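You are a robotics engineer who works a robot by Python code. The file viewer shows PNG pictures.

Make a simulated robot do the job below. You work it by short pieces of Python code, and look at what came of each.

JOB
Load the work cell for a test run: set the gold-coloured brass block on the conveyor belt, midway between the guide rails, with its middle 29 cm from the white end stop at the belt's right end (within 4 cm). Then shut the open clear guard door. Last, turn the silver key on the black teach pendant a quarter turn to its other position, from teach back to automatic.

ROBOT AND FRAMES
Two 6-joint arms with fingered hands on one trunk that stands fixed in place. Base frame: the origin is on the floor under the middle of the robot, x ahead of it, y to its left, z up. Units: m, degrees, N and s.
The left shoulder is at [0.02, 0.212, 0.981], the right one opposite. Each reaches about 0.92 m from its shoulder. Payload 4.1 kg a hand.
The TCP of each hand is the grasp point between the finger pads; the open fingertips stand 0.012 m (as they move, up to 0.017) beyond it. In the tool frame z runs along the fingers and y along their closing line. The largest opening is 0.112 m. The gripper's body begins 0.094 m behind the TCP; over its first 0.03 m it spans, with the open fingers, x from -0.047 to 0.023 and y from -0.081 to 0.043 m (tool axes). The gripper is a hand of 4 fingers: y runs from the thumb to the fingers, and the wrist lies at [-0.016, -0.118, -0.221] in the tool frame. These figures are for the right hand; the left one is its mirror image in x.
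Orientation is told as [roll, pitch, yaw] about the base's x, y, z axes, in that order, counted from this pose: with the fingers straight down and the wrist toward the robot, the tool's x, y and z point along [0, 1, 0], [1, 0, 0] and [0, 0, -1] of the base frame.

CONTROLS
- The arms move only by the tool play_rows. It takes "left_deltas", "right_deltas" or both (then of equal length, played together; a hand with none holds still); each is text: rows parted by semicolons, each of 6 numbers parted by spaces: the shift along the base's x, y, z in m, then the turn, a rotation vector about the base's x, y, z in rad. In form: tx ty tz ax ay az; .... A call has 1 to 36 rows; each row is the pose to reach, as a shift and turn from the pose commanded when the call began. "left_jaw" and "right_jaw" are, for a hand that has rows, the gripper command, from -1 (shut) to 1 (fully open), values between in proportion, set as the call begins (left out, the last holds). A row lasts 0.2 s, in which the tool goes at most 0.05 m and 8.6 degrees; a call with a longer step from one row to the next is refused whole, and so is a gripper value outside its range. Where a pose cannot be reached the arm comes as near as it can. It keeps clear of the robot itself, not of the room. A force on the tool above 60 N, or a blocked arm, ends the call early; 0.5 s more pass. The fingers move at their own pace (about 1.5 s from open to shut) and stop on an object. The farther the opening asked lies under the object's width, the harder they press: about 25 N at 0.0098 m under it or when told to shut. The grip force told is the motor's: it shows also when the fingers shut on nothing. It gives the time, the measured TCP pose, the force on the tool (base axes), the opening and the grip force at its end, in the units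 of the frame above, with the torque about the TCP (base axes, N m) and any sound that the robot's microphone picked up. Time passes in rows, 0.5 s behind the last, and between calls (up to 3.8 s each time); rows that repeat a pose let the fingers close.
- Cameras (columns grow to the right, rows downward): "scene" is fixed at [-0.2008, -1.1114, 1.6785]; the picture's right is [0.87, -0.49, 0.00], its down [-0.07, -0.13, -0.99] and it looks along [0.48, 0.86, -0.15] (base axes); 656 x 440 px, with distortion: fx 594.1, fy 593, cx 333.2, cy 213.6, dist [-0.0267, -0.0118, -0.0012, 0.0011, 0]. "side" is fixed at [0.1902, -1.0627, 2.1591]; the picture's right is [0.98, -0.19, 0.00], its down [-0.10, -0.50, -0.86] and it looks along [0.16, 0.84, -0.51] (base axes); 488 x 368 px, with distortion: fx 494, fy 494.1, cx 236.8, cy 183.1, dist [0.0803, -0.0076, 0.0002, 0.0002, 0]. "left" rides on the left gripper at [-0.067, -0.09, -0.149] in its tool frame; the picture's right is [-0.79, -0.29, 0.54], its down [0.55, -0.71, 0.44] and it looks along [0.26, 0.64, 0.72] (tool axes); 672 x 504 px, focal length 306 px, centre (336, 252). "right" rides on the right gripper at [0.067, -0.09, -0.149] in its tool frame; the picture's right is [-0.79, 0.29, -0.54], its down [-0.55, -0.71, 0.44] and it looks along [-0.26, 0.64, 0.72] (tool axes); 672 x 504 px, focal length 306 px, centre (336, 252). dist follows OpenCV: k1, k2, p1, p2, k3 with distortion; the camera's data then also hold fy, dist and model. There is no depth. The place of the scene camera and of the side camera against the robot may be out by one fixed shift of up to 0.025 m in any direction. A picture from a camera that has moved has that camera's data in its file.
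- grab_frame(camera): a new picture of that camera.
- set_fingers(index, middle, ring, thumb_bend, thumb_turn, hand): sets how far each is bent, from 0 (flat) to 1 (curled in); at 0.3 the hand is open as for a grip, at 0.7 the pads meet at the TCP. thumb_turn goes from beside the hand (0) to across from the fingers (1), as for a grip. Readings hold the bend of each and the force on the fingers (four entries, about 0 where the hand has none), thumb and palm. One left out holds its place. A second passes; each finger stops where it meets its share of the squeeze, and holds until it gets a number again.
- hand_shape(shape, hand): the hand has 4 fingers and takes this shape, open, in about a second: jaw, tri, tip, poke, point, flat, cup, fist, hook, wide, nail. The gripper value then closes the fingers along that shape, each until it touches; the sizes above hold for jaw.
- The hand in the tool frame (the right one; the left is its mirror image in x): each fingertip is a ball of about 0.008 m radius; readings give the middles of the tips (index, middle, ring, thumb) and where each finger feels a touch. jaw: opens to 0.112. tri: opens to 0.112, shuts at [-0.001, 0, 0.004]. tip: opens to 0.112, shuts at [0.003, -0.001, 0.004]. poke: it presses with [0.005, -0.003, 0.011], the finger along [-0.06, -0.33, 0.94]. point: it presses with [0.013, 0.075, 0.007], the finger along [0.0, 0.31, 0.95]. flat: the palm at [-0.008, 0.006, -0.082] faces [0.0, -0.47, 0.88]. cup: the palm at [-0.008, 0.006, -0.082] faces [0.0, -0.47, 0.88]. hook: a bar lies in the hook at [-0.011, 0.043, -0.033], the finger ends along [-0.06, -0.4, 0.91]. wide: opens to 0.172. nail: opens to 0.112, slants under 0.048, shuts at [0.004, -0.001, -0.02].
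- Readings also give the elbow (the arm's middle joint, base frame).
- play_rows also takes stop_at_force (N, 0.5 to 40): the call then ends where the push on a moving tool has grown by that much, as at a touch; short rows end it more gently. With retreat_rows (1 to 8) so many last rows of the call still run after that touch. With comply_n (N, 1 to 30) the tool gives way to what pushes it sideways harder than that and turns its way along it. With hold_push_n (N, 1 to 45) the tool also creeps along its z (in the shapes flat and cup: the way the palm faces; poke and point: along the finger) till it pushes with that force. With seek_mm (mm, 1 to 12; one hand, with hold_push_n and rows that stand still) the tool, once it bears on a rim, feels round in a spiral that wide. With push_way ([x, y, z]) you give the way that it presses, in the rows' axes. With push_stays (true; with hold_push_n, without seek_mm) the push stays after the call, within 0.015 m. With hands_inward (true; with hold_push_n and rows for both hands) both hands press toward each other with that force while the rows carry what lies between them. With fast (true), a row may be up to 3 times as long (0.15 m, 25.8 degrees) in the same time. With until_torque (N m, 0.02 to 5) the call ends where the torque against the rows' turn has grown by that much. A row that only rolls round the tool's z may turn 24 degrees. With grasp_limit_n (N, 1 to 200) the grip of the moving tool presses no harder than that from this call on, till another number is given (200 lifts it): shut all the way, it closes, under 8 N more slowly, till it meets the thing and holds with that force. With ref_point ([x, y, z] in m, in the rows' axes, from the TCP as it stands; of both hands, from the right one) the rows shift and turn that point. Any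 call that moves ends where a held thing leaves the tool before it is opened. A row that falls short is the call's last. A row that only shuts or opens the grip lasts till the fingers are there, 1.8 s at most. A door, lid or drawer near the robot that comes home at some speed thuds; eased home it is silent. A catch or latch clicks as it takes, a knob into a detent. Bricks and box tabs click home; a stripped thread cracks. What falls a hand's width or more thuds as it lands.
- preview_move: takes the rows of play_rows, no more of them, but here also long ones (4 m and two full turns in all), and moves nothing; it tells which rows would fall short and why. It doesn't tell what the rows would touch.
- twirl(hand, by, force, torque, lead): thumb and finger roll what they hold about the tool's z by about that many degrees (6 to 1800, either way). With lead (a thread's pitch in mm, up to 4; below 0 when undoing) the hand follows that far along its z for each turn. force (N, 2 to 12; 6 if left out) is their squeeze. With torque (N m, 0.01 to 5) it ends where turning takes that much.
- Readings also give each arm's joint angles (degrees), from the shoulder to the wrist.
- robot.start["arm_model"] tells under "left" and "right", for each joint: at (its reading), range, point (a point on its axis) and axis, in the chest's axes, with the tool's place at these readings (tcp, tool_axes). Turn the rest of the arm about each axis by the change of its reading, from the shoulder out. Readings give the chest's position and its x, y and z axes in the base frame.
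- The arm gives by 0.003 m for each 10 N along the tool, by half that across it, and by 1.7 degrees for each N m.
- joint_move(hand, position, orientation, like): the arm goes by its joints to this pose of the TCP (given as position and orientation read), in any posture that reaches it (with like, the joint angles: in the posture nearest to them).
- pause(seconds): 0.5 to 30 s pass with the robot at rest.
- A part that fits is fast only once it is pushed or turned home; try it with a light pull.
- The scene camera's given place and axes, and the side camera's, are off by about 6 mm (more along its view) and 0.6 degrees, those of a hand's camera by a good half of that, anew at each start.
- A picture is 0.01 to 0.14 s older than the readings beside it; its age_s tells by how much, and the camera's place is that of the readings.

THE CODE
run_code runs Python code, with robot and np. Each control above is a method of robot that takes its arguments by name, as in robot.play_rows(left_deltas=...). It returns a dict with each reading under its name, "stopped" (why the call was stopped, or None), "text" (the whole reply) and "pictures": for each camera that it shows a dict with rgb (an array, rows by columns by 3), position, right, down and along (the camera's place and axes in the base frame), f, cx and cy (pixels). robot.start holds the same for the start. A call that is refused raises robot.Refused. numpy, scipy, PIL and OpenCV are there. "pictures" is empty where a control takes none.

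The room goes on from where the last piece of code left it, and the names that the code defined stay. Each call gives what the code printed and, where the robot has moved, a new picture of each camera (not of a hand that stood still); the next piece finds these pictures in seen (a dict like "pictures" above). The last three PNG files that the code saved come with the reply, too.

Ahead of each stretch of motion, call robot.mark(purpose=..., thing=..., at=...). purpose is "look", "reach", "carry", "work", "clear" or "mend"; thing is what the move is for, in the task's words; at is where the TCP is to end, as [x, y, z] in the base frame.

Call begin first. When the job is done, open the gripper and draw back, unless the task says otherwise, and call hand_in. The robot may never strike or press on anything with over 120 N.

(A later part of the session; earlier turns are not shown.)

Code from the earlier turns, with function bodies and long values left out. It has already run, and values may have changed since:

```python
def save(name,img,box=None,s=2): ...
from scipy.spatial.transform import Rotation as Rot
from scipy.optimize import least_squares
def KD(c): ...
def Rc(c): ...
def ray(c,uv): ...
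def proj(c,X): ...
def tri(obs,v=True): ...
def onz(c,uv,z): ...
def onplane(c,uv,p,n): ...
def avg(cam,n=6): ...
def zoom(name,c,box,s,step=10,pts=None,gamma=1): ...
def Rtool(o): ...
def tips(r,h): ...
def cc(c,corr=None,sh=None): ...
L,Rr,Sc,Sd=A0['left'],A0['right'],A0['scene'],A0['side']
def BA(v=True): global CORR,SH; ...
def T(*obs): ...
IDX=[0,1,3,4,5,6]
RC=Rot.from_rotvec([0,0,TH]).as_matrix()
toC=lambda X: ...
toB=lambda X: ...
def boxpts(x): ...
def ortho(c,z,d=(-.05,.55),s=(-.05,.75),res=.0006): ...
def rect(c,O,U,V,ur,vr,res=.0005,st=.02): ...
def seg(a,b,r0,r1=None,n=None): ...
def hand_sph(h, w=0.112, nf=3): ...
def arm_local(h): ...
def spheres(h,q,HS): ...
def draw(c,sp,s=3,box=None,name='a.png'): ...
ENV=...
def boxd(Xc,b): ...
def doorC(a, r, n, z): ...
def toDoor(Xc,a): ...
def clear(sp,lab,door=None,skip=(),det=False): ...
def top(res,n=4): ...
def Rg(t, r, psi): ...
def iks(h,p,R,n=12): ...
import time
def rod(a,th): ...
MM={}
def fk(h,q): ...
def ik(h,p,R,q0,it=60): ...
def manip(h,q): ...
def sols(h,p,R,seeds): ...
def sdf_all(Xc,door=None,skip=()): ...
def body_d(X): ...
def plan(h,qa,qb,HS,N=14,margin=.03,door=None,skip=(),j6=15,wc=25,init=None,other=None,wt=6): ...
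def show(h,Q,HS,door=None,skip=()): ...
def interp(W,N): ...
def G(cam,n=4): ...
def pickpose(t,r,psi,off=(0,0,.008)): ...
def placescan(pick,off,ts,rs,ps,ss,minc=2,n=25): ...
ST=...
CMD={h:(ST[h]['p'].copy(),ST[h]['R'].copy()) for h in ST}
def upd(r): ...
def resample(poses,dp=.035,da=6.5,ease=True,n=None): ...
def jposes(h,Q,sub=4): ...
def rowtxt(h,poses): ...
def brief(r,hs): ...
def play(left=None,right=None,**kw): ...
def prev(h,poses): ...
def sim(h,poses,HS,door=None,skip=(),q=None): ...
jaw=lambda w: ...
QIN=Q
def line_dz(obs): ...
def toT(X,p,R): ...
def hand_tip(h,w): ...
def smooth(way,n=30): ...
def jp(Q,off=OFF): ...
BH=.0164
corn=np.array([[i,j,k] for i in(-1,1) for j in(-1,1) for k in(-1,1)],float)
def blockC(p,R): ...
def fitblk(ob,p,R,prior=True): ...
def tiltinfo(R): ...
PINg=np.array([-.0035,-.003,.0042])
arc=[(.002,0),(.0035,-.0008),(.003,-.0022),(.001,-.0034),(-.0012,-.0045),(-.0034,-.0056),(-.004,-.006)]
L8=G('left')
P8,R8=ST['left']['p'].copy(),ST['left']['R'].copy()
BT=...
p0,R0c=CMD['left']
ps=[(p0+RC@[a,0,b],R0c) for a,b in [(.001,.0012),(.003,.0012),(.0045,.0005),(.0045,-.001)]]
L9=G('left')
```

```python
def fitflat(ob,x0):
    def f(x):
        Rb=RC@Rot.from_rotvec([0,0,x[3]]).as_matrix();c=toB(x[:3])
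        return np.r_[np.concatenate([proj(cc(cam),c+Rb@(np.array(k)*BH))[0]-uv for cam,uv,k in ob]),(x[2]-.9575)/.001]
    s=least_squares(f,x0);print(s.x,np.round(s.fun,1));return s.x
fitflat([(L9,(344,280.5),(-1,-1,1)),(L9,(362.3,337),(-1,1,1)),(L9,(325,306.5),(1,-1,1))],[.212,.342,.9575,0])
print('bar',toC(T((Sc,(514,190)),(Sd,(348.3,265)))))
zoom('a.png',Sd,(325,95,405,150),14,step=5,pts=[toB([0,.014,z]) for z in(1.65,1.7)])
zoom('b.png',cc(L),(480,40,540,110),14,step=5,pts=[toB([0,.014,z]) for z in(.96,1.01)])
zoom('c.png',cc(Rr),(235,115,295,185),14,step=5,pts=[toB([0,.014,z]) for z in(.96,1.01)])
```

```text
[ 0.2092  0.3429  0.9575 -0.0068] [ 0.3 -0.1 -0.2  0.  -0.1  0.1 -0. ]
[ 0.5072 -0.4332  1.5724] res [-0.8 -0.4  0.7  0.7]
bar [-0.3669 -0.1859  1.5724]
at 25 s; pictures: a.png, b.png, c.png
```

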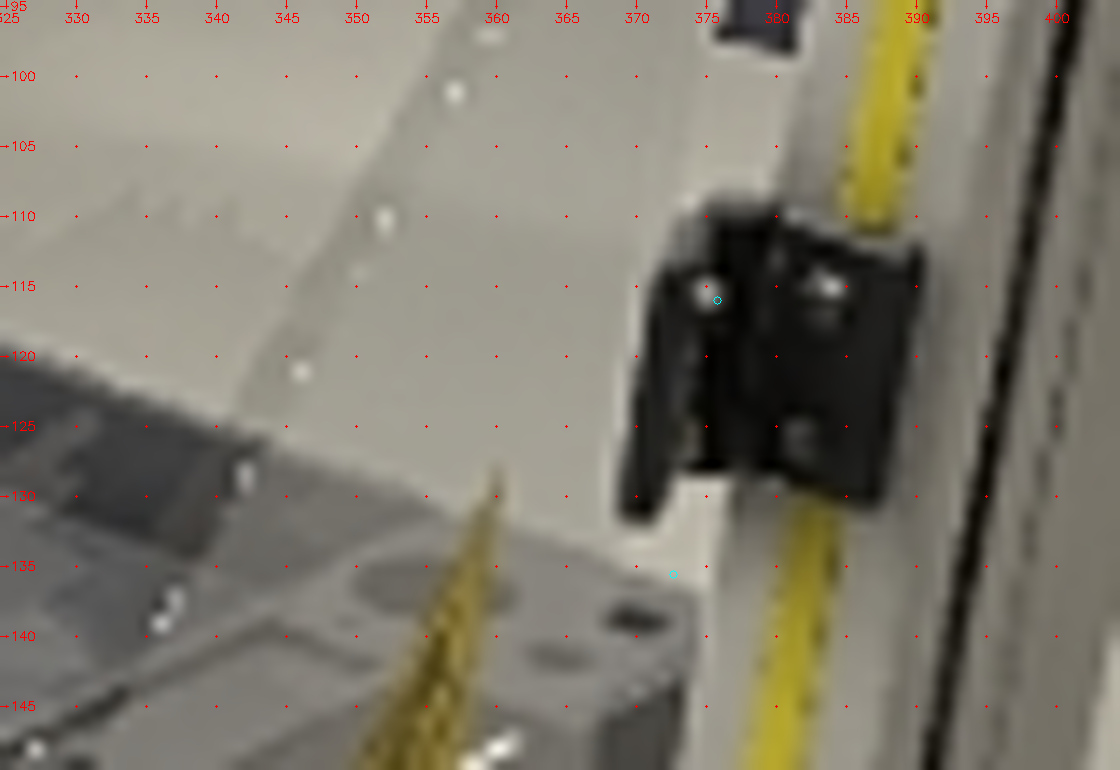

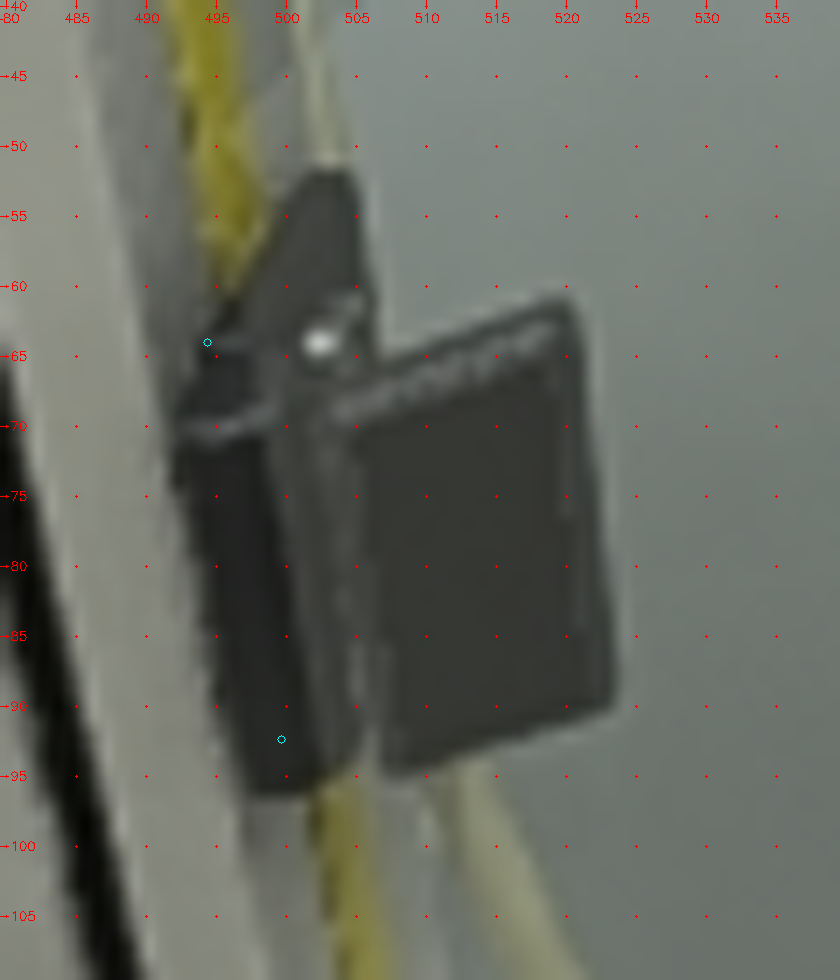

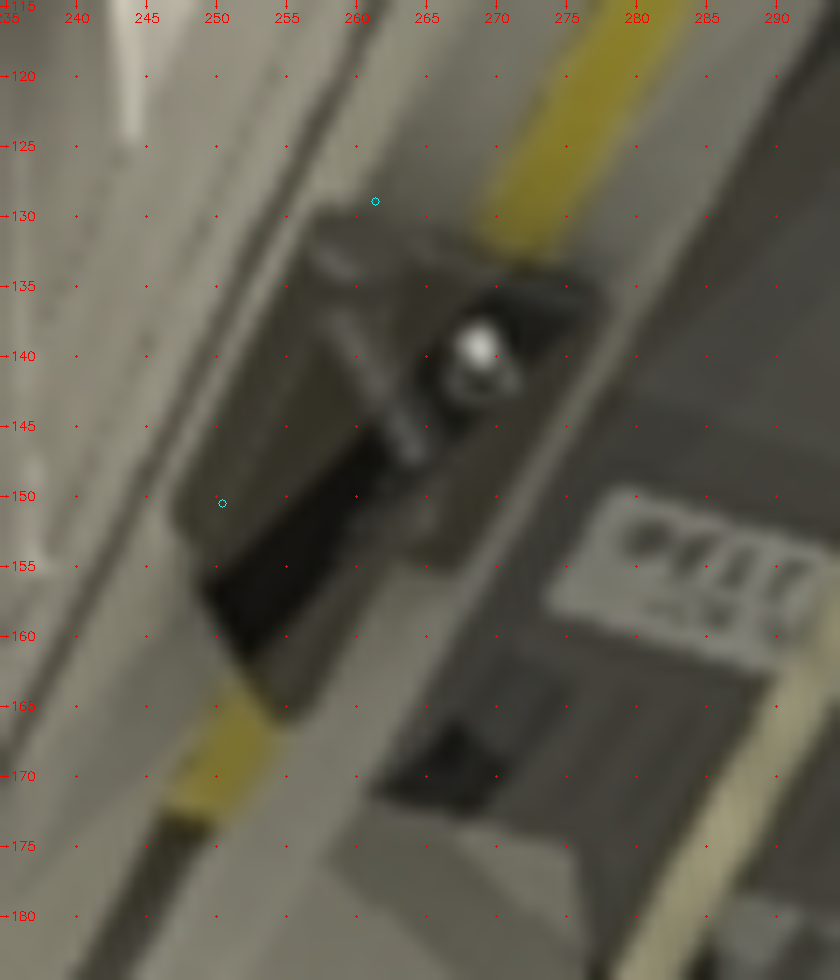

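```python
HINGE=np.array([0.0,0.017]);ang0=113.8;DL=.473
DB=[0,DL,-.012,-.005,.87,1.83];HBX=[.425,.445,-.005,.05,1.495,1.645]
def clear(sp,lab,door=None,skip=(),det=False):
    Xc=toC(sp[:,:3]);res={}
    for k,b in ENV.items():
        if k in skip: continue
        d=boxd(Xc,b)-sp[:,3];i=d.argmin();res[k]=(d[i],lab[i])
    Xd=toDoor(Xc,ang0 if door is None else door)
    for k,b in (('Rdoor',DB),('handle',HBX)):
        if k in skip: continue
        d=boxd(Xd,b)-sp[:,3];i=d.argmin();res[k]=(d[i],lab[i])
    return res
def sdf_all(Xc,door=None,skip=()):
    B=np.array([b for k,b in ENV.items() if k not in skip]);lo=B[:,0::2];hi=B[:,1::2]
    q=np.maximum(lo[None]-Xc[:,None],Xc[:,None]-hi[None]);d=(np.linalg.norm(np.maximum(q,0),axis=2)+np.minimum(q.max(2),0)).min(1)
    Xd=toDoor(Xc,ang0 if door is None else door)
    if 'Rdoor' not in skip: d=np.minimum(d,boxd(Xd,DB))
    if 'handle' not in skip: d=np.minimum(d,boxd(Xd,HBX))
    return d
def hand_jaw(h):
    out=[];lab=[]
    def add(s,l): out.append(s);lab.extend([l]*len(s))
    for xk,pip,tip in((.013,[.013,.054,-.034],[.0118,.0632,.0037]),(-.011,[-.011,.066,-.034],[-.0115,.0641,.0046]),(-.035,[-.035,.062,-.036],[-.0339,.0636,-.0004])):
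        add(seg([xk,.038,-.078],pip,.011,.0105,4),'finger');s=seg(pip,tip,.0105,.008,4);add(s[1:3],'distal');add(s[3:],'tip')
    for x in(-.032,-.012,.008): add(seg([x*.8-.003,-.05,-.135],[x,.03,-.09],.019,.016,5),'palm')
    add(seg([.01,-.03,-.1],[.005,-.048,-.055],.018,.014,3),'thumb');add(seg([.004,-.052,-.04],[0,-.065,.002],.012,.009,4),'thumb')
    add(np.array([[-.016,-.072,-.159,.040]]),'flange');add(np.array([[.067,-.094,-.155,.018],[.04,-.085,-.16,.016]]),'cam')
    s=np.concatenate(out)
    if h=='left': s[:,0]*=-1
    return s,lab
HJ=hand_jaw('right');TIPM=np.array([-.0115,.0641,.0046])
ANG=np.linspace(ang0,0,13)
def door_opt(Q0,r0,z0,nfev=60):
    N=len(ANG);rg=MM['right'][5];cache={}
    def node(k,q):
        key=(k,q.tobytes())
        if key in cache: return cache[key]
        sp,lab=spheres('right',q,HJ);lab=np.array(lab);Xc=toC(sp[:,:3]);Xd=toDoor(Xc,ANG[k])
        dd=boxd(Xd,DB)-sp[:,3]
        mg=np.where(lab=='tip',-.001,np.where(lab=='distal',.002,np.where(lab=='finger',.012,np.where(np.isin(lab,['palm','thumb']),.028,.05))))
        v1=np.maximum(mg-dd,0)
        v2=np.maximum(.03-(sdf_all(Xc,ANG[k],('Rdoor',))-sp[:,3]),0)*(lab!='tip')*(lab!='distal')
        v3=np.maximum(.07-(body_d(sp[5:,:3])-sp[5:,3]),0)
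        p,R=fk('right',q)[:2];c=toDoor(toC(p+R@TIPM)[None],ANG[k])[0];m=manip('right',q)[0]
        out=(np.r_[60*np.sqrt((v1**2).sum()+1e-12),40*np.sqrt((v2**2).sum()+1e-12),25*np.sqrt((v3**2).sum()+1e-12),30*max(0,.05-m),.03*max(0,abs(q[5])-100),.03*max(0,q[3]-135)],c)
        cache[key]=out;return out
    def f(x):
        Q=np.zeros((N,7));Q[:,IDX]=x[2:].reshape(N,6);r=[]
        for k,q in enumerate(Q):
            a,c=node(k,q);r.append(np.r_[a,150*(c-[x[0],.003,x[1]])])
        Z=np.radians(Q[:,IDX])
        return np.r_[np.ravel(r),np.diff(Z,axis=0).ravel(),4*np.diff(Z,2,axis=0).ravel()]
    lo=np.r_[.33,1.0,np.tile(rg[IDX,0]+4,N)];hi=np.r_[.44,1.43,np.tile(rg[IDX,1]-4,N)]
    x0=np.clip(np.r_[r0,z0,np.array(Q0)[:,IDX].ravel()],lo+1e-3,hi-1e-3)
    s=least_squares(f,x0,bounds=(lo,hi),max_nfev=nfev,x_scale=np.r_[.01,.01,np.ones(6*N)*2])
    Q=np.zeros((N,7));Q[:,IDX]=s.x[2:].reshape(N,6);return Q,s.x[:2],s.cost
def Rh(head,pitch,roll=0):
    # right hand, handshake: index side up, fingers heading 'head', pitched up by 'pitch'
    M=np.c_[[0,0,1.],[0,-1.,0],[1.,0,0]]
    return Rot.from_euler('xyz',[roll,-pitch,head],degrees=True).as_matrix()@M
def doorinit(head,pitch,roll,r,z):
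    q=ST['right']['q'];Q=[]
    for k,a in enumerate(ANG):
        R=Rh(np.interp(k,[0,6,12],head),np.interp(k,[0,6,12],pitch),roll);p=toB(doorC(a,r,.003,z))-R@TIPM
        q,e=ik('right',p,R,q,100);Q.append(q)
    return np.array(Q)
RES=[]
for args in [((70,70,50),(-45,-55,-30),0,.42,1.15),((75,80,50),(0,0,0),0,.42,1.3)]:
    t0=time.time();Q0=doorinit(*args);Qd,rz,cost=door_opt(Q0,*args[3:]);RES.append((Qd,rz));print(args,rz,cost,time.time()-t0)
    for a,q in zip(ANG,Qd):
        p,R=fk('right',q)[:2];sp,lab=spheres('right',q,HJ);nt=[l not in('tip','distal') for l in lab]
        print(round(a),np.round(q).astype(int)[IDX],np.round(p,3),'z',np.round(R[:,2],2),'y',np.round(R[:,1],2),np.round(manip('right',q),3),top(clear(sp[nt],list(np.array(lab)[nt]),a),2),round(1000*(body_d(sp[5:,:3])-sp[5:,3]).min()))
print(manip('right',ST['right']['q']))
```

```text
((70, 70, 50), (-45, -55, -30), 0, 0.42, 1.15) [0.4398 1.2051] 2.781131105942594 17.375890493392944
114 [29  3 64 32 81 25] [ 0.419 -0.409  1.24 ] z [ 0.21  0.87 -0.45] y [ 0.84 -0.4  -0.38] [0.074 1.   ] [('Rdoor', 8, np.str_('finger')), ('handle', 140, np.str_('cam'))] 244
104 [21 -8 76 23 80 36] [ 0.366 -0.362  1.246] z [ 0.17  0.86 -0.47] y [ 0.77 -0.42 -0.48] [0.076 1.   ] [('Rdoor', 13, np.str_('finger')), ('handle', 115, np.str_('cam'))] 212
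95 [ 10 -17  86  17  79  48] [ 0.319 -0.309  1.25 ] z [ 0.14  0.87 -0.46] y [ 0.74 -0.4  -0.54] [0.061 1.   ] [('Rdoor', 18, np.str_('finger')), ('handle', 105, np.str_('cam'))] 202
85 [ -4 -24  95  13  77  61] [ 0.281 -0.252  1.253] z [ 0.08  0.91 -0.42] y [ 0.74 -0.33 -0.59] [0.048 1.   ] [('Rdoor', 23, np.str_('finger')), ('handle', 104, np.str_('cam'))] 218
76 [-20 -28 102  11  74  74] [ 0.253 -0.192  1.256] z [-0.01  0.94 -0.34] y [ 0.73 -0.23 -0.64] [0.042 1.   ] [('Rdoor', 27, np.str_('finger')), ('handle', 98, np.str_('cam'))] 235
66 [-36 -27 107   9  68  88] [ 0.238 -0.128  1.259] z [-0.1   0.96 -0.27] y [ 0.71 -0.13 -0.7 ] [0.042 1.   ] [('Rdoor', 29, np.str_('finger')), ('handle', 97, np.str_('cam'))] 192
57 [-49 -23 110   6  60 102] [ 0.235 -0.059  1.261] z [-0.14  0.96 -0.23] y [ 0.67 -0.08 -0.74] [0.047 1.   ] [('Rdoor', 28, np.str_('finger')), ('handle', 98, np.str_('cam'))] 169
47 [-59 -16 111  -1  52 116] [0.244 0.013 1.262] z [-0.13  0.97 -0.22] y [ 0.64 -0.09 -0.76] [0.052 1.   ] [('Rdoor', 25, np.str_('finger')), ('handle', 97, np.str_('cam'))] 124
38 [-66  -6 109 -10  46 129] [0.262 0.086 1.262] z [-0.08  0.97 -0.25] y [ 0.64 -0.14 -0.76] [0.055 1.   ] [('Rdoor', 22, np.str_('finger')), ('handle', 92, np.str_('cam'))] 91
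28 [-69   5 105 -22  41 140] [0.289 0.159 1.259] z [-0.01  0.96 -0.29] y [ 0.68 -0.21 -0.7 ] [0.053 1.   ] [('Rdoor', 17, np.str_('finger')), ('handle', 87, np.str_('cam'))] 76
19 [-70  16 100 -35  39 150] [0.325 0.223 1.254] z [ 0.08  0.94 -0.33] y [ 0.74 -0.28 -0.62] [0.048 1.   ] [('Rdoor', 16, np.str_('finger')), ('handle', 92, np.str_('cam'))] 69
9 [-70  26  93 -50  38 160] [0.367 0.279 1.248] z [ 0.17  0.92 -0.35] y [ 0.79 -0.34 -0.51] [0.042 1.   ] [('Rdoor', 18, np.str_('finger')), ('Ldoor', 101, np.str_('finger'))] 68
0 [-67  36  86 -66  37 168] [0.42  0.327 1.241] z [ 0.27  0.9  -0.34] y [ 0.84 -0.39 -0.38] [0.039 1.   ] [('Rdoor', 19, np.str_('finger')), ('Ldoor', 44, np.str_('finger'))] 67
((75, 80, 50), (0, 0, 0), 0, 0.42, 1.3) [0.387  1.3615] 5.425094409589847 16.27663493156433
114 [ 42  20  46  91 101   8] [ 0.431 -0.4    1.358] z [-0.1   0.99  0.14] y [0.98 0.07 0.21] [0.064 1.   ] [('Rdoor', 13, np.str_('finger')), ('handle', 107, np.str_('finger'))] 315
104 [40  3 64 79 95  9] [ 0.381 -0.352  1.37 ] z [0.03 1.   0.03] y [ 1.   -0.03  0.05] [0.083 1.   ] [('Rdoor', 15, np.str_('finger')), ('handle', 100, np.str_('finger'))] 249
95 [ 34 -13  79  69  84  10] [ 0.338 -0.297  1.373] z [ 0.14  0.99 -0.06] y [ 0.99 -0.14  0.01] [0.085 1.   ] [('Rdoor', 16, np.str_('finger')), ('handle', 94, np.str_('finger'))] 193
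85 [ 21 -25  93  63  70  10] [ 0.303 -0.239  1.37 ] z [ 0.19  0.98 -0.1 ] y [ 0.98 -0.19  0.05] [0.051 1.   ] [('Rdoor', 19, np.str_('finger')), ('handle', 92, np.str_('finger'))] 177
76 [  3 -32 105  60  53   9] [ 0.277 -0.182  1.364] z [ 0.17  0.98 -0.07] y [ 0.98 -0.16  0.14] [0.027 1.   ] [('Rdoor', 24, np.str_('finger')), ('handle', 97, np.str_('finger'))] 209
66 [-20 -34 115  58  32   7] [ 0.262 -0.123  1.358] z [ 0.13  0.99 -0.02] y [ 0.97 -0.12  0.23] [0.012 1.   ] [('Rdoor', 27, np.str_('thumb')), ('handle', 101, np.str_('finger'))] 197
57 [-43 -32 122  56   7   5] [ 0.258 -0.061  1.352] z [ 0.11  0.99 -0.01] y [ 0.94 -0.1   0.33] [ 0.002 -1.   ] [('Rdoor', 29, np.str_('thumb')), ('handle', 104, np.str_('finger'))] 174
47 [-59 -24 125  54 -14   2] [0.265 0.005 1.345] z [ 0.15  0.99 -0.05] y [ 0.9  -0.12  0.42] [ 0.019 -1.   ] [('Rdoor', 30, np.str_('thumb')), ('handle', 105, np.str_('finger'))] 137
38 [-68 -13 123  51 -29   0] [0.283 0.07  1.339] z [ 0.24  0.96 -0.11] y [ 0.84 -0.15  0.52] [ 0.033 -1.   ] [('Rdoor', 31, np.str_('thumb')), ('handle', 105, np.str_('finger'))] 89
28 [-70   0 119  47 -39  -3] [0.313 0.132 1.332] z [ 0.34  0.92 -0.16] y [ 0.77 -0.18  0.61] [ 0.044 -1.   ] [('Rdoor', 34, np.str_('thumb')), ('handle', 106, np.str_('finger'))] 65
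19 [-70  12 111  43 -46  -5] [0.352 0.188 1.326] z [ 0.44  0.88 -0.18] y [ 0.69 -0.2   0.69] [ 0.053 -1.   ] [('Rdoor', 34, np.str_('finger')), ('handle', 108, np.str_('finger'))] 70
9 [-67  23 102  39 -51  -7] [0.401 0.238 1.321] z [ 0.53  0.83 -0.17] y [ 0.6  -0.23  0.76] [ 0.061 -1.   ] [('Rdoor', 33, np.str_('finger')), ('handle', 111, np.str_('finger'))] 78
0 [-64  35  90  34 -55  -9] [0.458 0.279 1.315] z [ 0.61  0.78 -0.12] y [ 0.5  -0.26  0.83] [ 0.068 -1.   ] [('Rdoor', 31, np.str_('finger')), ('Ldoor', 39, np.str_('thumb'))] 79
(np.float64(0.074713688315083), np.float64(1.0))
at 25 s; pictures: none, as the robot has not moved
```

```python
def door_opt(Q0,r0,z0,nfev=60,rmax=.42):
    N=len(ANG);rg=MM['right'][5];cache={}
    def node(k,q):
        key=(k,q.tobytes())
        if key in cache: return cache[key]
        sp,lab=spheres('right',q,HJ);lab=np.array(lab);Xc=toC(sp[:,:3]);Xd=toDoor(Xc,ANG[k])
        dd=boxd(Xd,DB)-sp[:,3]
        mg=np.where(lab=='tip',-.001,np.where(lab=='distal',.003,np.where(lab=='finger',.013,np.where(np.isin(lab,['palm','thumb']),.032,.05))))
        v1=np.maximum(mg-dd,0)
        v2=np.maximum(.03-(sdf_all(Xc,ANG[k],('Rdoor',))-sp[:,3]),0)*(lab!='tip')*(lab!='distal')
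        v3=np.maximum(.085-(body_d(sp[5:,:3])-sp[5:,3]),0)
        p,R=fk('right',q)[:2];c=toDoor(toC(p+R@TIPM)[None],ANG[k])[0];m=manip('right',q)[0]
        out=(np.r_[80*np.sqrt((v1**2).sum()+1e-12),40*np.sqrt((v2**2).sum()+1e-12),25*np.sqrt((v3**2).sum()+1e-12),40*max(0,.05-m),.03*max(0,abs(q[5])-100),.03*max(0,q[3]-135),.03*max(0,q[6]-135)],c)
        cache[key]=out;return out
    def f(x):
        Q=np.zeros((N,7));Q[:,IDX]=x[2:].reshape(N,6);r=[]
        for k,q in enumerate(Q):
            a,c=node(k,q);r.append(np.r_[a,200*(c-[x[0],.003,x[1]])])
        Z=np.radians(Q[:,IDX])
        return np.r_[np.ravel(r),np.diff(Z,axis=0).ravel(),4*np.diff(Z,2,axis=0).ravel()]
    lo=np.r_[.33,1.0,np.tile(rg[IDX,0]+4,N)];hi=np.r_[rmax,1.43,np.tile(rg[IDX,1]-4,N)]
    x0=np.clip(np.r_[r0,z0,np.array(Q0)[:,IDX].ravel()],lo+1e-3,hi-1e-3)
    s=least_squares(f,x0,bounds=(lo,hi),max_nfev=nfev,x_scale=np.r_[.01,.01,np.ones(6*N)*2])
    Q=np.zeros((N,7));Q[:,IDX]=s.x[2:].reshape(N,6);return Q,s.x[:2],s.cost
Qd,rz,cost=door_opt(RES[0][0],.42,1.2,100,.425);print(rz,cost)
for a,q in zip(ANG,Qd):
    p,R=fk('right',q)[:2];sp,lab=spheres('right',q,HJ);nt=[l not in('tip','distal') for l in lab]
    tp=toDoor(toC(sp[[l=='tip' for l in lab],:3]),a)[:,1]
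    print(round(a),np.round(q).astype(int)[IDX],np.round(p,3),'z',np.round(R[:,2],2),'y',np.round(R[:,1],2),np.round(manip('right',q),3),top(clear(sp[nt],[l for l,k in zip(lab,nt) if k],a),2),round(1000*(body_d(sp[5:,:3])-sp[5:,3]).min()),np.round(tp*1000))
RSW=np.concatenate([spheres('right',q,HJ)[0] for q in Qd])
HL=hand_tip('left',.046)
hb=toB([HINGE[0],HINGE[1],0])
def parkcost(x,qref):
    q=np.zeros(7);q[IDX]=x;sp,lab=spheres('left',q,(HL[0][::2],HL[1][::2]))
    d1=sdf_all(toC(sp[:,:3]),0)-sp[:,3];d2=np.linalg.norm(sp[:,:2]-hb[:2],axis=1)-DL-sp[:,3]
    d3=(np.linalg.norm(sp[:,None,:3]-RSW[None,:,:3],axis=2)-RSW[None,:,3]).min(1)-sp[:,3];d4=body_d(sp[5:,:3])-sp[5:,3]
    return np.r_[[60*np.linalg.norm(np.maximum(m-d,0)) for m,d in((.09,d1),(.08,d2),(.09,d3),(.08,d4))],np.radians(x-qref[IDX])*[1,1,1,.6,.6,.3],.03*max(0,25-q[5]),.03*max(0,q[3]-135)],(d1.min(),d2.min(),d3.min(),d4.min())
PK=[]
for x0 in ([-36,-30,130,-40,64,0],[-70,0,120,-30,60,0],[10,-20,130,-30,60,-30],[-10,30,130,-30,60,-30],[-20,60,130,-30,60,-30]):
    s=least_squares(lambda x:parkcost(x,QIN[8])[0],np.array(x0,float),bounds=(MM['left'][5][IDX,0]+5,MM['left'][5][IDX,1]-5))
    q=np.zeros(7);q[IDX]=s.x;PK.append(q);p,R,P=fk('left',q)[:3];print(np.round(s.x),round(s.cost,2),np.round(parkcost(s.x,QIN[8])[1],3),p,P[3],P[5],manip('left',q))
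```

```text
[0.4153 1.3854] 1.1511363739547296
114 [42 14 37 78 97 33] [ 0.417 -0.412  1.403] z [0.1  0.99 0.09] y [ 0.99 -0.09 -0.1 ] [0.05 1.  ] [('Rdoor', 11, 'finger'), ('handle', 78, 'finger')] 294 [6. 4. 3.]
104 [38  2 48 67 98 35] [ 0.366 -0.366  1.41 ] z [ 0.13  0.99 -0.03] y [ 0.97 -0.13 -0.21] [0.063 1.   ] [('Rdoor', 16, 'finger'), ('handle', 72, 'finger')] 245 [6. 3. 2.]
95 [30 -8 58 58 96 37] [ 0.321 -0.315  1.413] z [ 0.1   0.99 -0.1 ] y [ 0.96 -0.12 -0.25] [0.074 1.   ] [('Rdoor', 21, 'finger'), ('handle', 67, 'finger')] 209 [6. 3. 4.]
85 [ 19 -16  67  53  92  39] [ 0.284 -0.261  1.414] z [ 0.02  0.99 -0.11] y [ 0.96 -0.05 -0.26] [0.063 1.   ] [('Rdoor', 27, 'finger'), ('handle', 63, 'finger')] 195 [4. 3. 6.]
76 [  6 -19  75  50  87  40] [ 0.257 -0.207  1.412] z [-0.12  0.99 -0.1 ] y [ 0.97  0.09 -0.24] [0.055 1.   ] [('Rdoor', 32, 'finger'), ('handle', 65, 'finger')] 203 [3. 3. 9.]
66 [ -9 -19  80  48  80  41] [ 0.242 -0.15   1.411] z [-0.27  0.96 -0.07] y [ 0.94  0.25 -0.22] [0.057 1.   ] [('Rdoor', 34, 'finger'), ('handle', 68, 'finger')] 165 [ 2.  3. 10.]
57 [-22 -16  84  47  72  42] [ 0.239 -0.089  1.41 ] z [-0.39  0.92 -0.06] y [ 0.91  0.37 -0.21] [0.062 1.   ] [('Rdoor', 32, 'finger'), ('handle', 72, 'finger')] 135 [ 1.  3. 11.]
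47 [-33 -11  85  44  63  42] [ 0.247 -0.025  1.409] z [-0.46  0.89 -0.07] y [ 0.88  0.44 -0.19] [0.065 1.   ] [('Rdoor', 27, 'finger'), ('handle', 75, 'finger')] 119 [ 1.  3. 11.]
38 [-42  -4  83  41  55  42] [0.264 0.041 1.407] z [-0.47  0.88 -0.11] y [ 0.88  0.45 -0.15] [0.064 1.   ] [('Rdoor', 22, 'finger'), ('handle', 75, 'finger')] 128 [ 0.  3. 11.]
28 [-48   4  80  36  47  43] [0.29  0.105 1.404] z [-0.45  0.88 -0.16] y [ 0.9   0.43 -0.1 ] [0.061 1.   ] [('Rdoor', 17, 'finger'), ('handle', 75, 'finger')] 125 [ 0.  3. 10.]
19 [-52  12  74  30  40  43] [0.325 0.165 1.399] z [-0.39  0.9  -0.22] y [ 0.92  0.39 -0.03] [0.057 1.   ] [('Rdoor', 14, 'finger'), ('handle', 74, 'finger')] 114 [1. 3. 9.]
9 [-54  21  68  23  34  44] [0.369 0.219 1.393] z [-0.3   0.91 -0.27] y [0.94 0.33 0.07] [0.052 1.   ] [('Rdoor', 11, 'finger'), ('handle', 73, 'finger')] 112 [3. 3. 7.]
0 [-55  30  60  16  27  44] [0.421 0.266 1.386] z [-0.2   0.93 -0.3 ] y [0.95 0.26 0.18] [0.045 1.   ] [('Rdoor', 9, 'finger'), ('Ldoor', 72, 'finger')] 119 [7. 4. 4.]
[-21.  -6.  70. -23. 110. -42.] 0.26 [0.09  0.08  0.09  0.218] [0.2622 0.393  1.2584] [0.0198 0.3405 1.3333] [0.2511 0.3754 1.5099] (np.float64(0.07683970600051838), np.float64(-1.0))
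[-21.  -6.  70. -23. 110. -42.] 0.26 [0.09  0.08  0.09  0.218] [0.2622 0.393  1.2584] [0.0198 0.3405 1.3333] [0.2511 0.3754 1.5099] (np.float64(0.07684016699932897), np.float64(-1.0))
[-21.  -6.  70. -23. 110. -42.] 0.26 [0.09  0.08  0.09  0.218] [0.2622 0.393  1.2584] [0.0198 0.3405 1.3333] [0.2511 0.3754 1.5099] (np.float64(0.07684538689281728), np.float64(-1.0))
[-21.  -6.  70. -23. 110. -42.] 0.26 [0.09  0.08  0.09  0.218] [0.2622 0.393  1.2584] [0.0198 0.3405 1.3333] [0.2511 0.3754 1.5099] (np.float64(0.07683965471233042), np.float64(-1.0))
[ 49. 107.  65. -35.  70. -12.] 1.71 [0.088 0.08  0.308 0.184] [0.0484 0.3424 0.4191] [0.2474 0.4087 0.7589] [0.2811 0.4275 0.467 ] (np.float64(0.05441260984564491), np.float64(-1.0))
at 25 s; pictures: none, as the robot has not moved
```

```python
def door_opt(Q0,r0,z0,nfev=60,rmax=.425,zmax=1.33):
    N=len(ANG);rg=MM['right'][5];cache={}
    def node(k,q):
        key=(k,q.tobytes())
        if key in cache: return cache[key]
        sp,lab=spheres('right',q,HJ);lab=np.array(lab);Xc=toC(sp[:,:3]);Xd=toDoor(Xc,ANG[k])
        dd=boxd(Xd,DB)-sp[:,3]
        mg=np.where(lab=='tip',-.001,np.where(lab=='distal',.003,np.where(lab=='finger',np.interp(k,[0,5],[.013,.027]),np.where(np.isin(lab,['palm','thumb']),.032,.05))))
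        v1=np.maximum(mg-dd,0)
        v2=np.maximum(.03-(sdf_all(Xc,ANG[k],('Rdoor',))-sp[:,3]),0)*(lab!='tip')*(lab!='distal')
        v3=np.maximum(.08-(body_d(sp[5:,:3])-sp[5:,3]),0)
        p,R=fk('right',q)[:2];c=toDoor(toC(p+R@TIPM)[None],ANG[k])[0];m=manip('right',q)[0]
        out=(np.r_[80*np.sqrt((v1**2).sum()+1e-12),40*np.sqrt((v2**2).sum()+1e-12),25*np.sqrt((v3**2).sum()+1e-12),40*max(0,.045-m),.03*max(0,abs(q[5])-100),.03*max(0,q[3]-135),.04*max(0,q[6]-150)],c)
        cache[key]=out;return out
    def f(x):
        Q=np.zeros((N,7));Q[:,IDX]=x[2:].reshape(N,6);r=[]
        for k,q in enumerate(Q):
            a,c=node(k,q);r.append(np.r_[a,200*(c-[x[0],.003,x[1]])])
        Z=np.radians(Q[:,IDX])
        return np.r_[np.ravel(r),np.diff(Z,axis=0).ravel(),4*np.diff(Z,2,axis=0).ravel()]
    lo=np.r_[.33,1.0,np.tile(rg[IDX,0]+4,N)];hi=np.r_[rmax,zmax,np.tile(rg[IDX,1]-4,N)]
    x0=np.clip(np.r_[r0,z0,np.array(Q0)[:,IDX].ravel()],lo+1e-3,hi-1e-3)
    s=least_squares(f,x0,bounds=(lo,hi),max_nfev=nfev,x_scale=np.r_[.01,.01,np.ones(6*N)*2])
    Q=np.zeros((N,7));Q[:,IDX]=s.x[2:].reshape(N,6);return Q,s.x[:2],s.cost
def showdoor(Qd):
  for a,q in zip(ANG,Qd):
    p,R=fk('right',q)[:2];sp,lab=spheres('right',q,HJ);nt=[l not in('tip','distal') for l in lab]
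    tp=toDoor(toC(sp[[l=='tip' for l in lab],:3]),a)[:,1]
    print(round(a),np.round(q).astype(int)[IDX],np.round(p,3),'z',np.round(R[:,2],2),'y',np.round(R[:,1],2),np.round(manip('right',q),3),top(clear(sp[nt],[l for l,k in zip(lab,nt) if k],a),2),round(1000*(body_d(sp[5:,:3])-sp[5:,3]).min()),np.round(tp*1000))
Qd1,rz1,cost=door_opt(RES[0][0],.42,1.2,80);print(rz1,cost);showdoor(Qd1)
```

```text
[0.4147 1.3178] 2.9027160403023697
114 [42 12 47 70 97 22] [ 0.419 -0.41   1.339] z [ 0.1   0.99 -0.02] y [ 0.98 -0.1  -0.15] [0.063 1.   ] [('Rdoor', 11, 'finger'), ('handle', 140, 'finger')] 287 [6. 4. 3.]
104 [35 -1 58 57 95 29] [ 0.369 -0.362  1.349] z [ 0.13  0.98 -0.14] y [ 0.94 -0.16 -0.3 ] [0.075 1.   ] [('Rdoor', 16, 'finger'), ('handle', 130, 'thumb')] 236 [7. 3. 2.]
95 [ 25 -11  68  46  91  37] [ 0.326 -0.31   1.354] z [ 0.12  0.97 -0.19] y [ 0.91 -0.18 -0.38] [0.077 1.   ] [('Rdoor', 21, 'finger'), ('handle', 116, 'thumb')] 202 [6. 3. 3.]
85 [ 11 -19  77  38  85  46] [ 0.29  -0.255  1.356] z [ 0.06  0.98 -0.19] y [ 0.89 -0.14 -0.43] [0.056 1.   ] [('Rdoor', 26, 'finger'), ('handle', 109, 'thumb')] 199 [5. 3. 5.]
76 [ -6 -23  85  33  78  57] [ 0.265 -0.198  1.359] z [-0.02  0.99 -0.13] y [ 0.88 -0.04 -0.48] [0.045 1.   ] [('Rdoor', 31, 'thumb'), ('handle', 103, 'cam')] 218 [4. 3. 7.]
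66 [-23 -24  91  28  70  71] [ 0.253 -0.139  1.363] z [-0.11  0.99 -0.05] y [ 0.83  0.06 -0.55] [0.042 1.   ] [('Rdoor', 33, 'thumb'), ('handle', 99, 'thumb')] 177 [3. 3. 8.]
57 [-39 -22  96  22  59  85] [ 0.252 -0.075  1.366] z [-0.15  0.99  0.02] y [ 0.78  0.13 -0.62] [0.043 1.   ] [('Rdoor', 35, 'finger'), ('handle', 92, 'thumb')] 146 [ 2.  3. 10.]
47 [-51 -17  99  14  48 100] [ 0.261 -0.008  1.368] z [-0.14  0.99  0.05] y [ 0.74  0.14 -0.66] [0.043 1.   ] [('Rdoor', 33, 'finger'), ('handle', 85, 'thumb')] 137 [ 0.  3. 12.]
38 [-60 -10 101   2  38 113] [0.277 0.061 1.368] z [-0.1   0.99  0.04] y [ 0.75  0.1  -0.66] [0.042 1.   ] [('Rdoor', 30, 'finger'), ('handle', 84, 'thumb')] 93 [-1.  4. 14.]
28 [-65  -1 100 -14  31 126] [0.301 0.128 1.365] z [-0.06  1.   -0.03] y [ 0.8   0.03 -0.59] [0.039 1.   ] [('Rdoor', 27, 'finger'), ('handle', 90, 'thumb')] 70 [-3.  4. 16.]
19 [-67   9  96 -34  30 136] [0.332 0.192 1.358] z [ 0.01  0.99 -0.15] y [ 0.88 -0.08 -0.46] [0.036 1.   ] [('Rdoor', 24, 'finger'), ('handle', 99, 'thumb')] 76 [-4.  4. 17.]
9 [-68  20  90 -55  33 145] [0.372 0.252 1.346] z [ 0.13  0.95 -0.29] y [ 0.94 -0.21 -0.26] [0.036 1.   ] [('Rdoor', 23, 'finger'), ('handle', 110, 'thumb')] 84 [-3.  5. 17.]
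0 [-66  31  83 -77  36 153] [0.423 0.303 1.33 ] z [ 0.29  0.88 -0.37] y [ 0.95 -0.31 -0.  ] [0.038 1.   ] [('Rdoor', 25, 'finger'), ('Ldoor', 61, 'finger')] 78 [-1.  4. 14.]
at 25 s; pictures: none, as the robot has not moved
```

```python
print('partition foot',onz(cc(Rr),(298,340),0),onz(cc(L),(640,184),0),onz(cc(L),(522,171),0))
print('cart rolls at z=.8',onz(cc(Rr),(460,420),.8),'z=.3',onz(cc(Rr),(460,420),.3))
Qd=Qd1;RSW=np.concatenate([spheres('right',q,HJ)[0] for q in Qd])
def parkcost2(x,qref):
    a,b=parkcost(x,qref);return np.r_[a,.02*max(0,x[4]-85)],b
for x0 in ([-21,-6,70,-23,100,-42],[-36,-30,110,-40,64,0]):
    s=least_squares(lambda x:parkcost2(x,QIN[6])[0],np.array(x0,float),bounds=(MM['left'][5][IDX,0]+5,MM['left'][5][IDX,1]-5))
    qpark=np.zeros(7);qpark[IDX]=s.x;p,R,P=fk('left',qpark)[:3];print(np.round(s.x),round(s.cost,2),np.round(parkcost(s.x,QIN[8])[1],3),p,P[3],P[5],manip('left',qpark))
ENV['block']=[.195,.229,.326,.36,.94,.9745]
q0=ST['left']['q'];p0,R0_=fk('left',q0)[:2]
qup,e=ik('left',p0+RC@[-.006,.001,.035],Rg(35,4,10),q0);show('left',[q0,qup],HL)
QL=plan('left',qup,qpark,HL,N=20,margin=.04,j6=22,init=interp([qup,QIN[11],QIN[8],QIN[4],(QIN[2]+qpark)/2,qpark],20),wc=30,skip=('block',))
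show('left',QL,HL)
```

```text
partition foot [ 0.8926 -0.6134  0.    ] [ 0.8911 -0.5991  0.    ] [ 1.2342 -0.3787  0.    ]
cart rolls at z=.8 [ 0.5703 -0.7835  0.8   ] z=.3 [ 0.823  -1.3828  0.3   ]
[-12. -18.  94. -21.  93. -10.] 0.33 [0.09  0.114 0.09  0.224] [0.2248 0.3884 1.1843] [-0.0558  0.3521  1.3203] [0.2088 0.3999 1.4359] (np.float64(0.07507490401625956), np.float64(-1.0))
[-12. -20. 101. -19.  82. -11.] 0.38 [0.09  0.092 0.09  0.226] [0.2451 0.3692 1.1592] [-0.0712  0.3541  1.3156] [0.2041 0.3908 1.4074] (np.float64(0.06891896584955326), np.float64(-1.0))
[ -1  37  78 -24  17 -50] [0.218 0.34  0.971] [ 0.021 -1.   ] [('block', 4, 'tip'), ('Ldoor', 8, 'fore'), ('railB', 10, 'tip')] body 284
[ -3  37  71 -23  29 -50] [0.212 0.341 1.006] [ 0.035 -1.   ] [('Ldoor', 16, 'fore'), ('block', 18, 'tip'), ('post1', 21, 'palm')] body 277
[ -3  37  71 -23  29 -50] [0.212 0.341 1.006] [ 0.035 -1.   ] [('Ldoor', 16, 'fore'), ('block', 18, 'tip'), ('post1', 21, 'palm')] body 277
[ -5  34  70 -26  37 -46] [0.193 0.358 1.031] [ 0.042 -1.   ] [('Ldoor', 23, 'fore'), ('post1', 33, 'palm'), ('block', 36, 'tip')] body 267
[ -7  34  67 -28  44 -42] [0.18  0.363 1.05 ] [ 0.045 -1.   ] [('Ldoor', 31, 'fore'), ('post1', 36, 'palm'), ('sensor1', 43, 'tip')] body 262
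[ -8  34  65 -28  49 -38] [0.169 0.366 1.064] [ 0.046 -1.   ] [('Ldoor', 37, 'fore'), ('post1', 37, 'palm'), ('sensor1', 49, 'tip')] body 258
[-10  33  63 -29  54 -33] [0.155 0.367 1.075] [ 0.046 -1.   ] [('post1', 39, 'palm'), ('Ldoor', 39, 'wrist'), ('knob', 60, 'tip')] body 254
[-12  33  62 -30  58 -28] [0.137 0.369 1.085] [ 0.047 -1.   ] [('Ldoor', 40, 'wrist'), ('post1', 42, 'palm'), ('knob', 64, 'tip')] body 248
[-13  31  63 -31  62 -23] [0.116 0.371 1.095] [ 0.049 -1.   ] [('Ldoor', 40, 'wrist'), ('post1', 50, 'palm'), ('knob', 73, 'tip')] body 241
[-15  29  65 -32  64 -17] [0.095 0.374 1.105] [ 0.052 -1.   ] [('Ldoor', 40, 'wrist'), ('post1', 60, 'palm'), ('knob', 83, 'tip')] body 234
[-17  27  68 -33  66 -12] [0.072 0.378 1.114] [ 0.055 -1.   ] [('Ldoor', 40, 'wrist'), ('post1', 73, 'palm'), ('knob', 97, 'tip')] body 227
[-19  24  71 -34  68  -7] [0.05  0.383 1.122] [ 0.059 -1.   ] [('Ldoor', 40, 'wrist'), ('post1', 91, 'palm'), ('knob', 113, 'tip')] body 220
[-21  21  75 -34  69  -2] [0.027 0.39  1.13 ] [ 0.063 -1.   ] [('Ldoor', 42, 'wrist'), ('post1', 111, 'palm'), ('knob', 131, 'tip')] body 213
[-22  18  79 -35  70   2] [0.005 0.399 1.136] [ 0.067 -1.   ] [('Ldoor', 45, 'wrist'), ('post1', 133, 'palm'), ('knob', 150, 'tip')] body 208
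[-24  14  84 -34  71   5] [-0.018  0.411  1.142] [ 0.071 -1.   ] [('Ldoor', 50, 'wrist'), ('post1', 158, 'palm'), ('knob', 172, 'tip')] body 205
[-25  10  88 -33  71   7] [-0.041  0.427  1.147] [ 0.075 -1.   ] [('Ldoor', 47, 'curl'), ('post1', 185, 'palm'), ('knob', 195, 'tip')] body 204
[-25   6  91 -32  72   7] [-0.063  0.446  1.151] [ 0.078 -1.   ] [('Ldoor', 44, 'curl'), ('post1', 214, 'palm'), ('knob', 220, 'tip')] body 206
[-25   1  94 -30  74   6] [-0.083  0.47   1.155] [ 0.081 -1.   ] [('Ldoor', 39, 'curl'), ('sensor1', 241, 'curl'), ('post1', 245, 'palm')] body 210
[-24  -4  97 -27  75   4] [-0.101  0.5    1.157] [ 0.083 -1.   ] [('Ldoor', 39, 'curl'), ('catch', 254, 'tip'), ('sensor1', 258, 'curl')] body 215
[-22  -8  99 -25  76   1] [-0.117  0.532  1.158] [ 0.083 -1.   ] [('Ldoor', 51, 'palm'), ('catch', 261, 'tip'), ('sill', 274, 'tip')] body 221
[-19 -12 100 -22  78  -2] [-0.131  0.565  1.159] [ 0.08 -1.  ] [('Ldoor', 63, 'palm'), ('catch', 268, 'tip'), ('sill', 281, 'tip')] body 225
[-16 -16 101 -20  80  -7] [-0.145  0.599  1.159] [ 0.075 -1.   ] [('Ldoor', 76, 'palm'), ('catch', 279, 'tip'), ('sill', 288, 'tip')] body 227
[-12 -20 101 -19  82 -11] [-0.16   0.632  1.159] [ 0.069 -1.   ] [('Ldoor', 90, 'palm'), ('catch', 293, 'tip'), ('sill', 295, 'tip')] body 226
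at 25 s; pictures: none, as the robot has not moved
```

```python
pD0,RD0=fk('right',Qd[0])[:2]
nout=lambda a:RC@(doorC(a,0,1,0)-doorC(a,0,0,0));rdir=lambda a:RC@(doorC(a,1,0,0)-doorC(a,0,0,0))
qpreD,e=ik('right',pD0+nout(ang0)*.03,RD0,Qd[0]);show('right',[qpreD],HJ)
qvia,e=ik('right',pD0+nout(ang0)*.01+rdir(ang0)*.12,Rh(65,-25),Qd[1]);print(e);show('right',[qvia],HJ)
qvia0=(ST['right']['q']+qvia)/2;qvia0[1]-=10
QR=plan('right',ST['right']['q'],qpreD,HJ,N=20,margin=.04,j6=22,init=interp([ST['right']['q'],qvia0,qvia,qpreD],20),wc=30)
show('right',QR,HJ)
print(np.round([fk('right',q)[0] for q in QR],3))
```

```text
[41 19 36 70 98 27] [-0.417 -0.147  1.339] [0.048 1.   ] [('Rdoor', 30, 'tip'), ('handle', 140, 'finger'), ('estop', 331, 'tip')] body 310
1.5242352892076195e-07
[ 56  11  29  60 100  15] [-0.535 -0.177  1.339] [0.038 1.   ] [('Rdoor', 74, 'tip'), ('handle', 173, 'tip'), ('estop', 455, 'tip')] body 293
[-36  -6 106 -40  64  42] [-0.344  0.062  1.182] [0.075 1.   ] [('Rdoor', 86, 'finger'), ('handle', 226, 'wrist'), ('Rpost', 285, 'tip')] body 203
[-32  -8 102 -35  66  42] [-0.364  0.044  1.189] [0.074 1.   ] [('Rdoor', 75, 'finger'), ('handle', 201, 'wrist'), ('Rpost', 307, 'tip')] body 216
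[-27  -9  99 -30  68  43] [-0.384  0.027  1.195] [0.073 1.   ] [('Rdoor', 66, 'finger'), ('handle', 182, 'wrist'), ('Rpost', 330, 'tip')] body 224
[-21 -10  95 -25  71  43] [-0.404  0.01   1.202] [0.072 1.   ] [('Rdoor', 60, 'finger'), ('handle', 170, 'wrist'), ('Rpost', 354, 'tip')] body 223
[-16 -11  92 -20  73  43] [-0.424 -0.005  1.21 ] [0.07 1.  ] [('Rdoor', 55, 'finger'), ('handle', 168, 'wrist'), ('Rpost', 378, 'tip')] body 222
[-10 -12  88 -16  75  43] [-0.443 -0.02   1.217] [0.069 1.   ] [('Rdoor', 49, 'finger'), ('handle', 172, 'wrist'), ('pend', 399, 'tip')] body 219
[ -4 -12  84 -12  77  42] [-0.461 -0.035  1.225] [0.067 1.   ] [('Rdoor', 45, 'finger'), ('handle', 175, 'cam'), ('pend', 419, 'tip')] body 216
[  3 -12  81  -7  78  42] [-0.477 -0.049  1.233] [0.065 1.   ] [('Rdoor', 44, 'finger'), ('handle', 165, 'cam'), ('pend', 437, 'tip')] body 212
[  9 -12  77  -3  80  42] [-0.491 -0.064  1.242] [0.064 1.   ] [('Rdoor', 43, 'distal'), ('handle', 162, 'cam'), ('pend', 453, 'tip')] body 209
[ 14 -11  73   1  81  41] [-0.502 -0.078  1.25 ] [0.064 1.   ] [('Rdoor', 39, 'tip'), ('handle', 163, 'cam'), ('pend', 465, 'tip')] body 208
[20 -9 69  6 82 40] [-0.509 -0.094  1.259] [0.064 1.   ] [('Rdoor', 39, 'tip'), ('handle', 165, 'cam'), ('pend', 473, 'tip')] body 208
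[24 -8 65 11 83 39] [-0.51  -0.109  1.267] [0.065 1.   ] [('Rdoor', 40, 'tip'), ('handle', 168, 'cam'), ('pend', 474, 'tip')] body 212
[29 -5 61 16 84 38] [-0.507 -0.125  1.276] [0.065 1.   ] [('Rdoor', 40, 'tip'), ('handle', 171, 'cam'), ('estop', 467, 'tip')] body 219
[32 -3 57 22 85 37] [-0.501 -0.139  1.284] [0.064 1.   ] [('Rdoor', 40, 'tip'), ('handle', 173, 'cam'), ('estop', 456, 'tip')] body 227
[35  0 53 28 85 35] [-0.492 -0.151  1.292] [0.061 1.   ] [('Rdoor', 40, 'tip'), ('handle', 175, 'cam'), ('estop', 442, 'tip')] body 238
[37  3 50 35 87 33] [-0.48 -0.16  1.3 ] [0.059 1.   ] [('Rdoor', 40, 'tip'), ('handle', 176, 'cam'), ('estop', 424, 'tip')] body 250
[39  6 46 41 88 32] [-0.467 -0.166  1.308] [0.056 1.   ] [('Rdoor', 40, 'tip'), ('handle', 176, 'thumb'), ('estop', 405, 'tip')] body 262
[40  9 43 48 90 30] [-0.453 -0.168  1.316] [0.054 1.   ] [('Rdoor', 40, 'tip'), ('handle', 168, 'thumb'), ('estop', 385, 'tip')] body 275
[41 12 40 56 92 29] [-0.44  -0.165  1.324] [0.051 1.   ] [('Rdoor', 40, 'tip'), ('handle', 161, 'thumb'), ('estop', 365, 'tip')] body 287
[41 15 38 63 95 28] [-0.428 -0.158  1.331] [0.05 1.  ] [('Rdoor', 38, 'tip'), ('handle', 150, 'finger'), ('estop', 347, 'tip')] body 299
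[41 19 36 70 98 27] [-0.417 -0.147  1.339] [0.048 1.   ] [('Rdoor', 30, 'tip'), ('handle', 140, 'finger'), ('estop', 331, 'tip')] body 310
[[ 0.394 -0.211  1.182]
 [ 0.387 -0.237  1.189]
 [ 0.379 -0.263  1.195]
 [ 0.371 -0.287  1.202]
 [ 0.363 -0.311  1.21 ]
 [ 0.355 -0.334  1.217]
 [ 0.347 -0.356  1.225]
 [ 0.341 -0.377  1.233]
 [ 0.337 -0.396  1.242]
 [ 0.335 -0.415  1.25 ]
 [ 0.338 -0.431  1.259]
 [ 0.345 -0.445  1.267]
 [ 0.356 -0.457  1.276]
 [ 0.369 -0.465  1.284]
 [ 0.383 -0.471  1.292]
 [ 0.398 -0.472  1.3  ]
 [ 0.412 -0.47   1.308]
 [ 0.424 -0.464  1.316]
 [ 0.434 -0.455  1.324]
 [ 0.441 -0.442  1.331]
 [ 0.444 -0.427  1.339]]
at 25 s; pictures: none, as the robot has not moved
```

```python
robot.mark(purpose='clear',thing='gold-coloured brass block',at=[float(x) for x in np.round(fk('left',qpark)[0],3)])
CMD['left']=(ST['left']['p'].copy()-np.array([0,0,.0005]),CMD['left'][1])
poses=jposes('left',np.r_[[q0],QL[:7]]);o0=poses[0][0]-CMD['left'][0]
poses=[(a-o0,b) for a,b in poses];poses[0]=CMD['left']
ps=resample(poses,dp=.02,da=5);print(len(ps));prev('left',ps)
r=play(left=ps)
L10=G('left')
zoom('a.png',cc(L10),(300,200,480,400),6,step=10,pts=toB(np.array([.212,.343,.9575])+corn*BH))
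```

```text
11
every row is in reach
left fingertips at the last pose, as now bent (base frame): [[0.64, 0.274, 1.078], [0.612, 0.294, 1.132], [0.615, 0.305, 1.149], [0.593, 0.31, 1.097]]
t 27.7 stopped None
left cell [0.1156 0.3701 1.0923] err mm [ 0.3  0.6 -1.9] deg 0.12 q [-13.2  30.7  64.8 -31.   60.3 -22.1]
  F [-0.3, -0.1, -0.6] M [-0.01, 0.0, 0.02] open 0.0458 grip 0.1 ff [0.0, 0.1, 0.1, 0.0, 0.1, 0.0] tips [[-0.0094, 0.0306, 0.0048], [0.0106, -0.0158, -0.0354], [0.0272, -0.0219, -0.0458], [-0.0003, -0.0325, 0.0025]]
  fk err [-0.8  1.  -0.8] 0.1
> left joints allow a turn about the tool's z of: [20.0, -130.0]
at 28 s; pictures: scene, left, side, a.png
```

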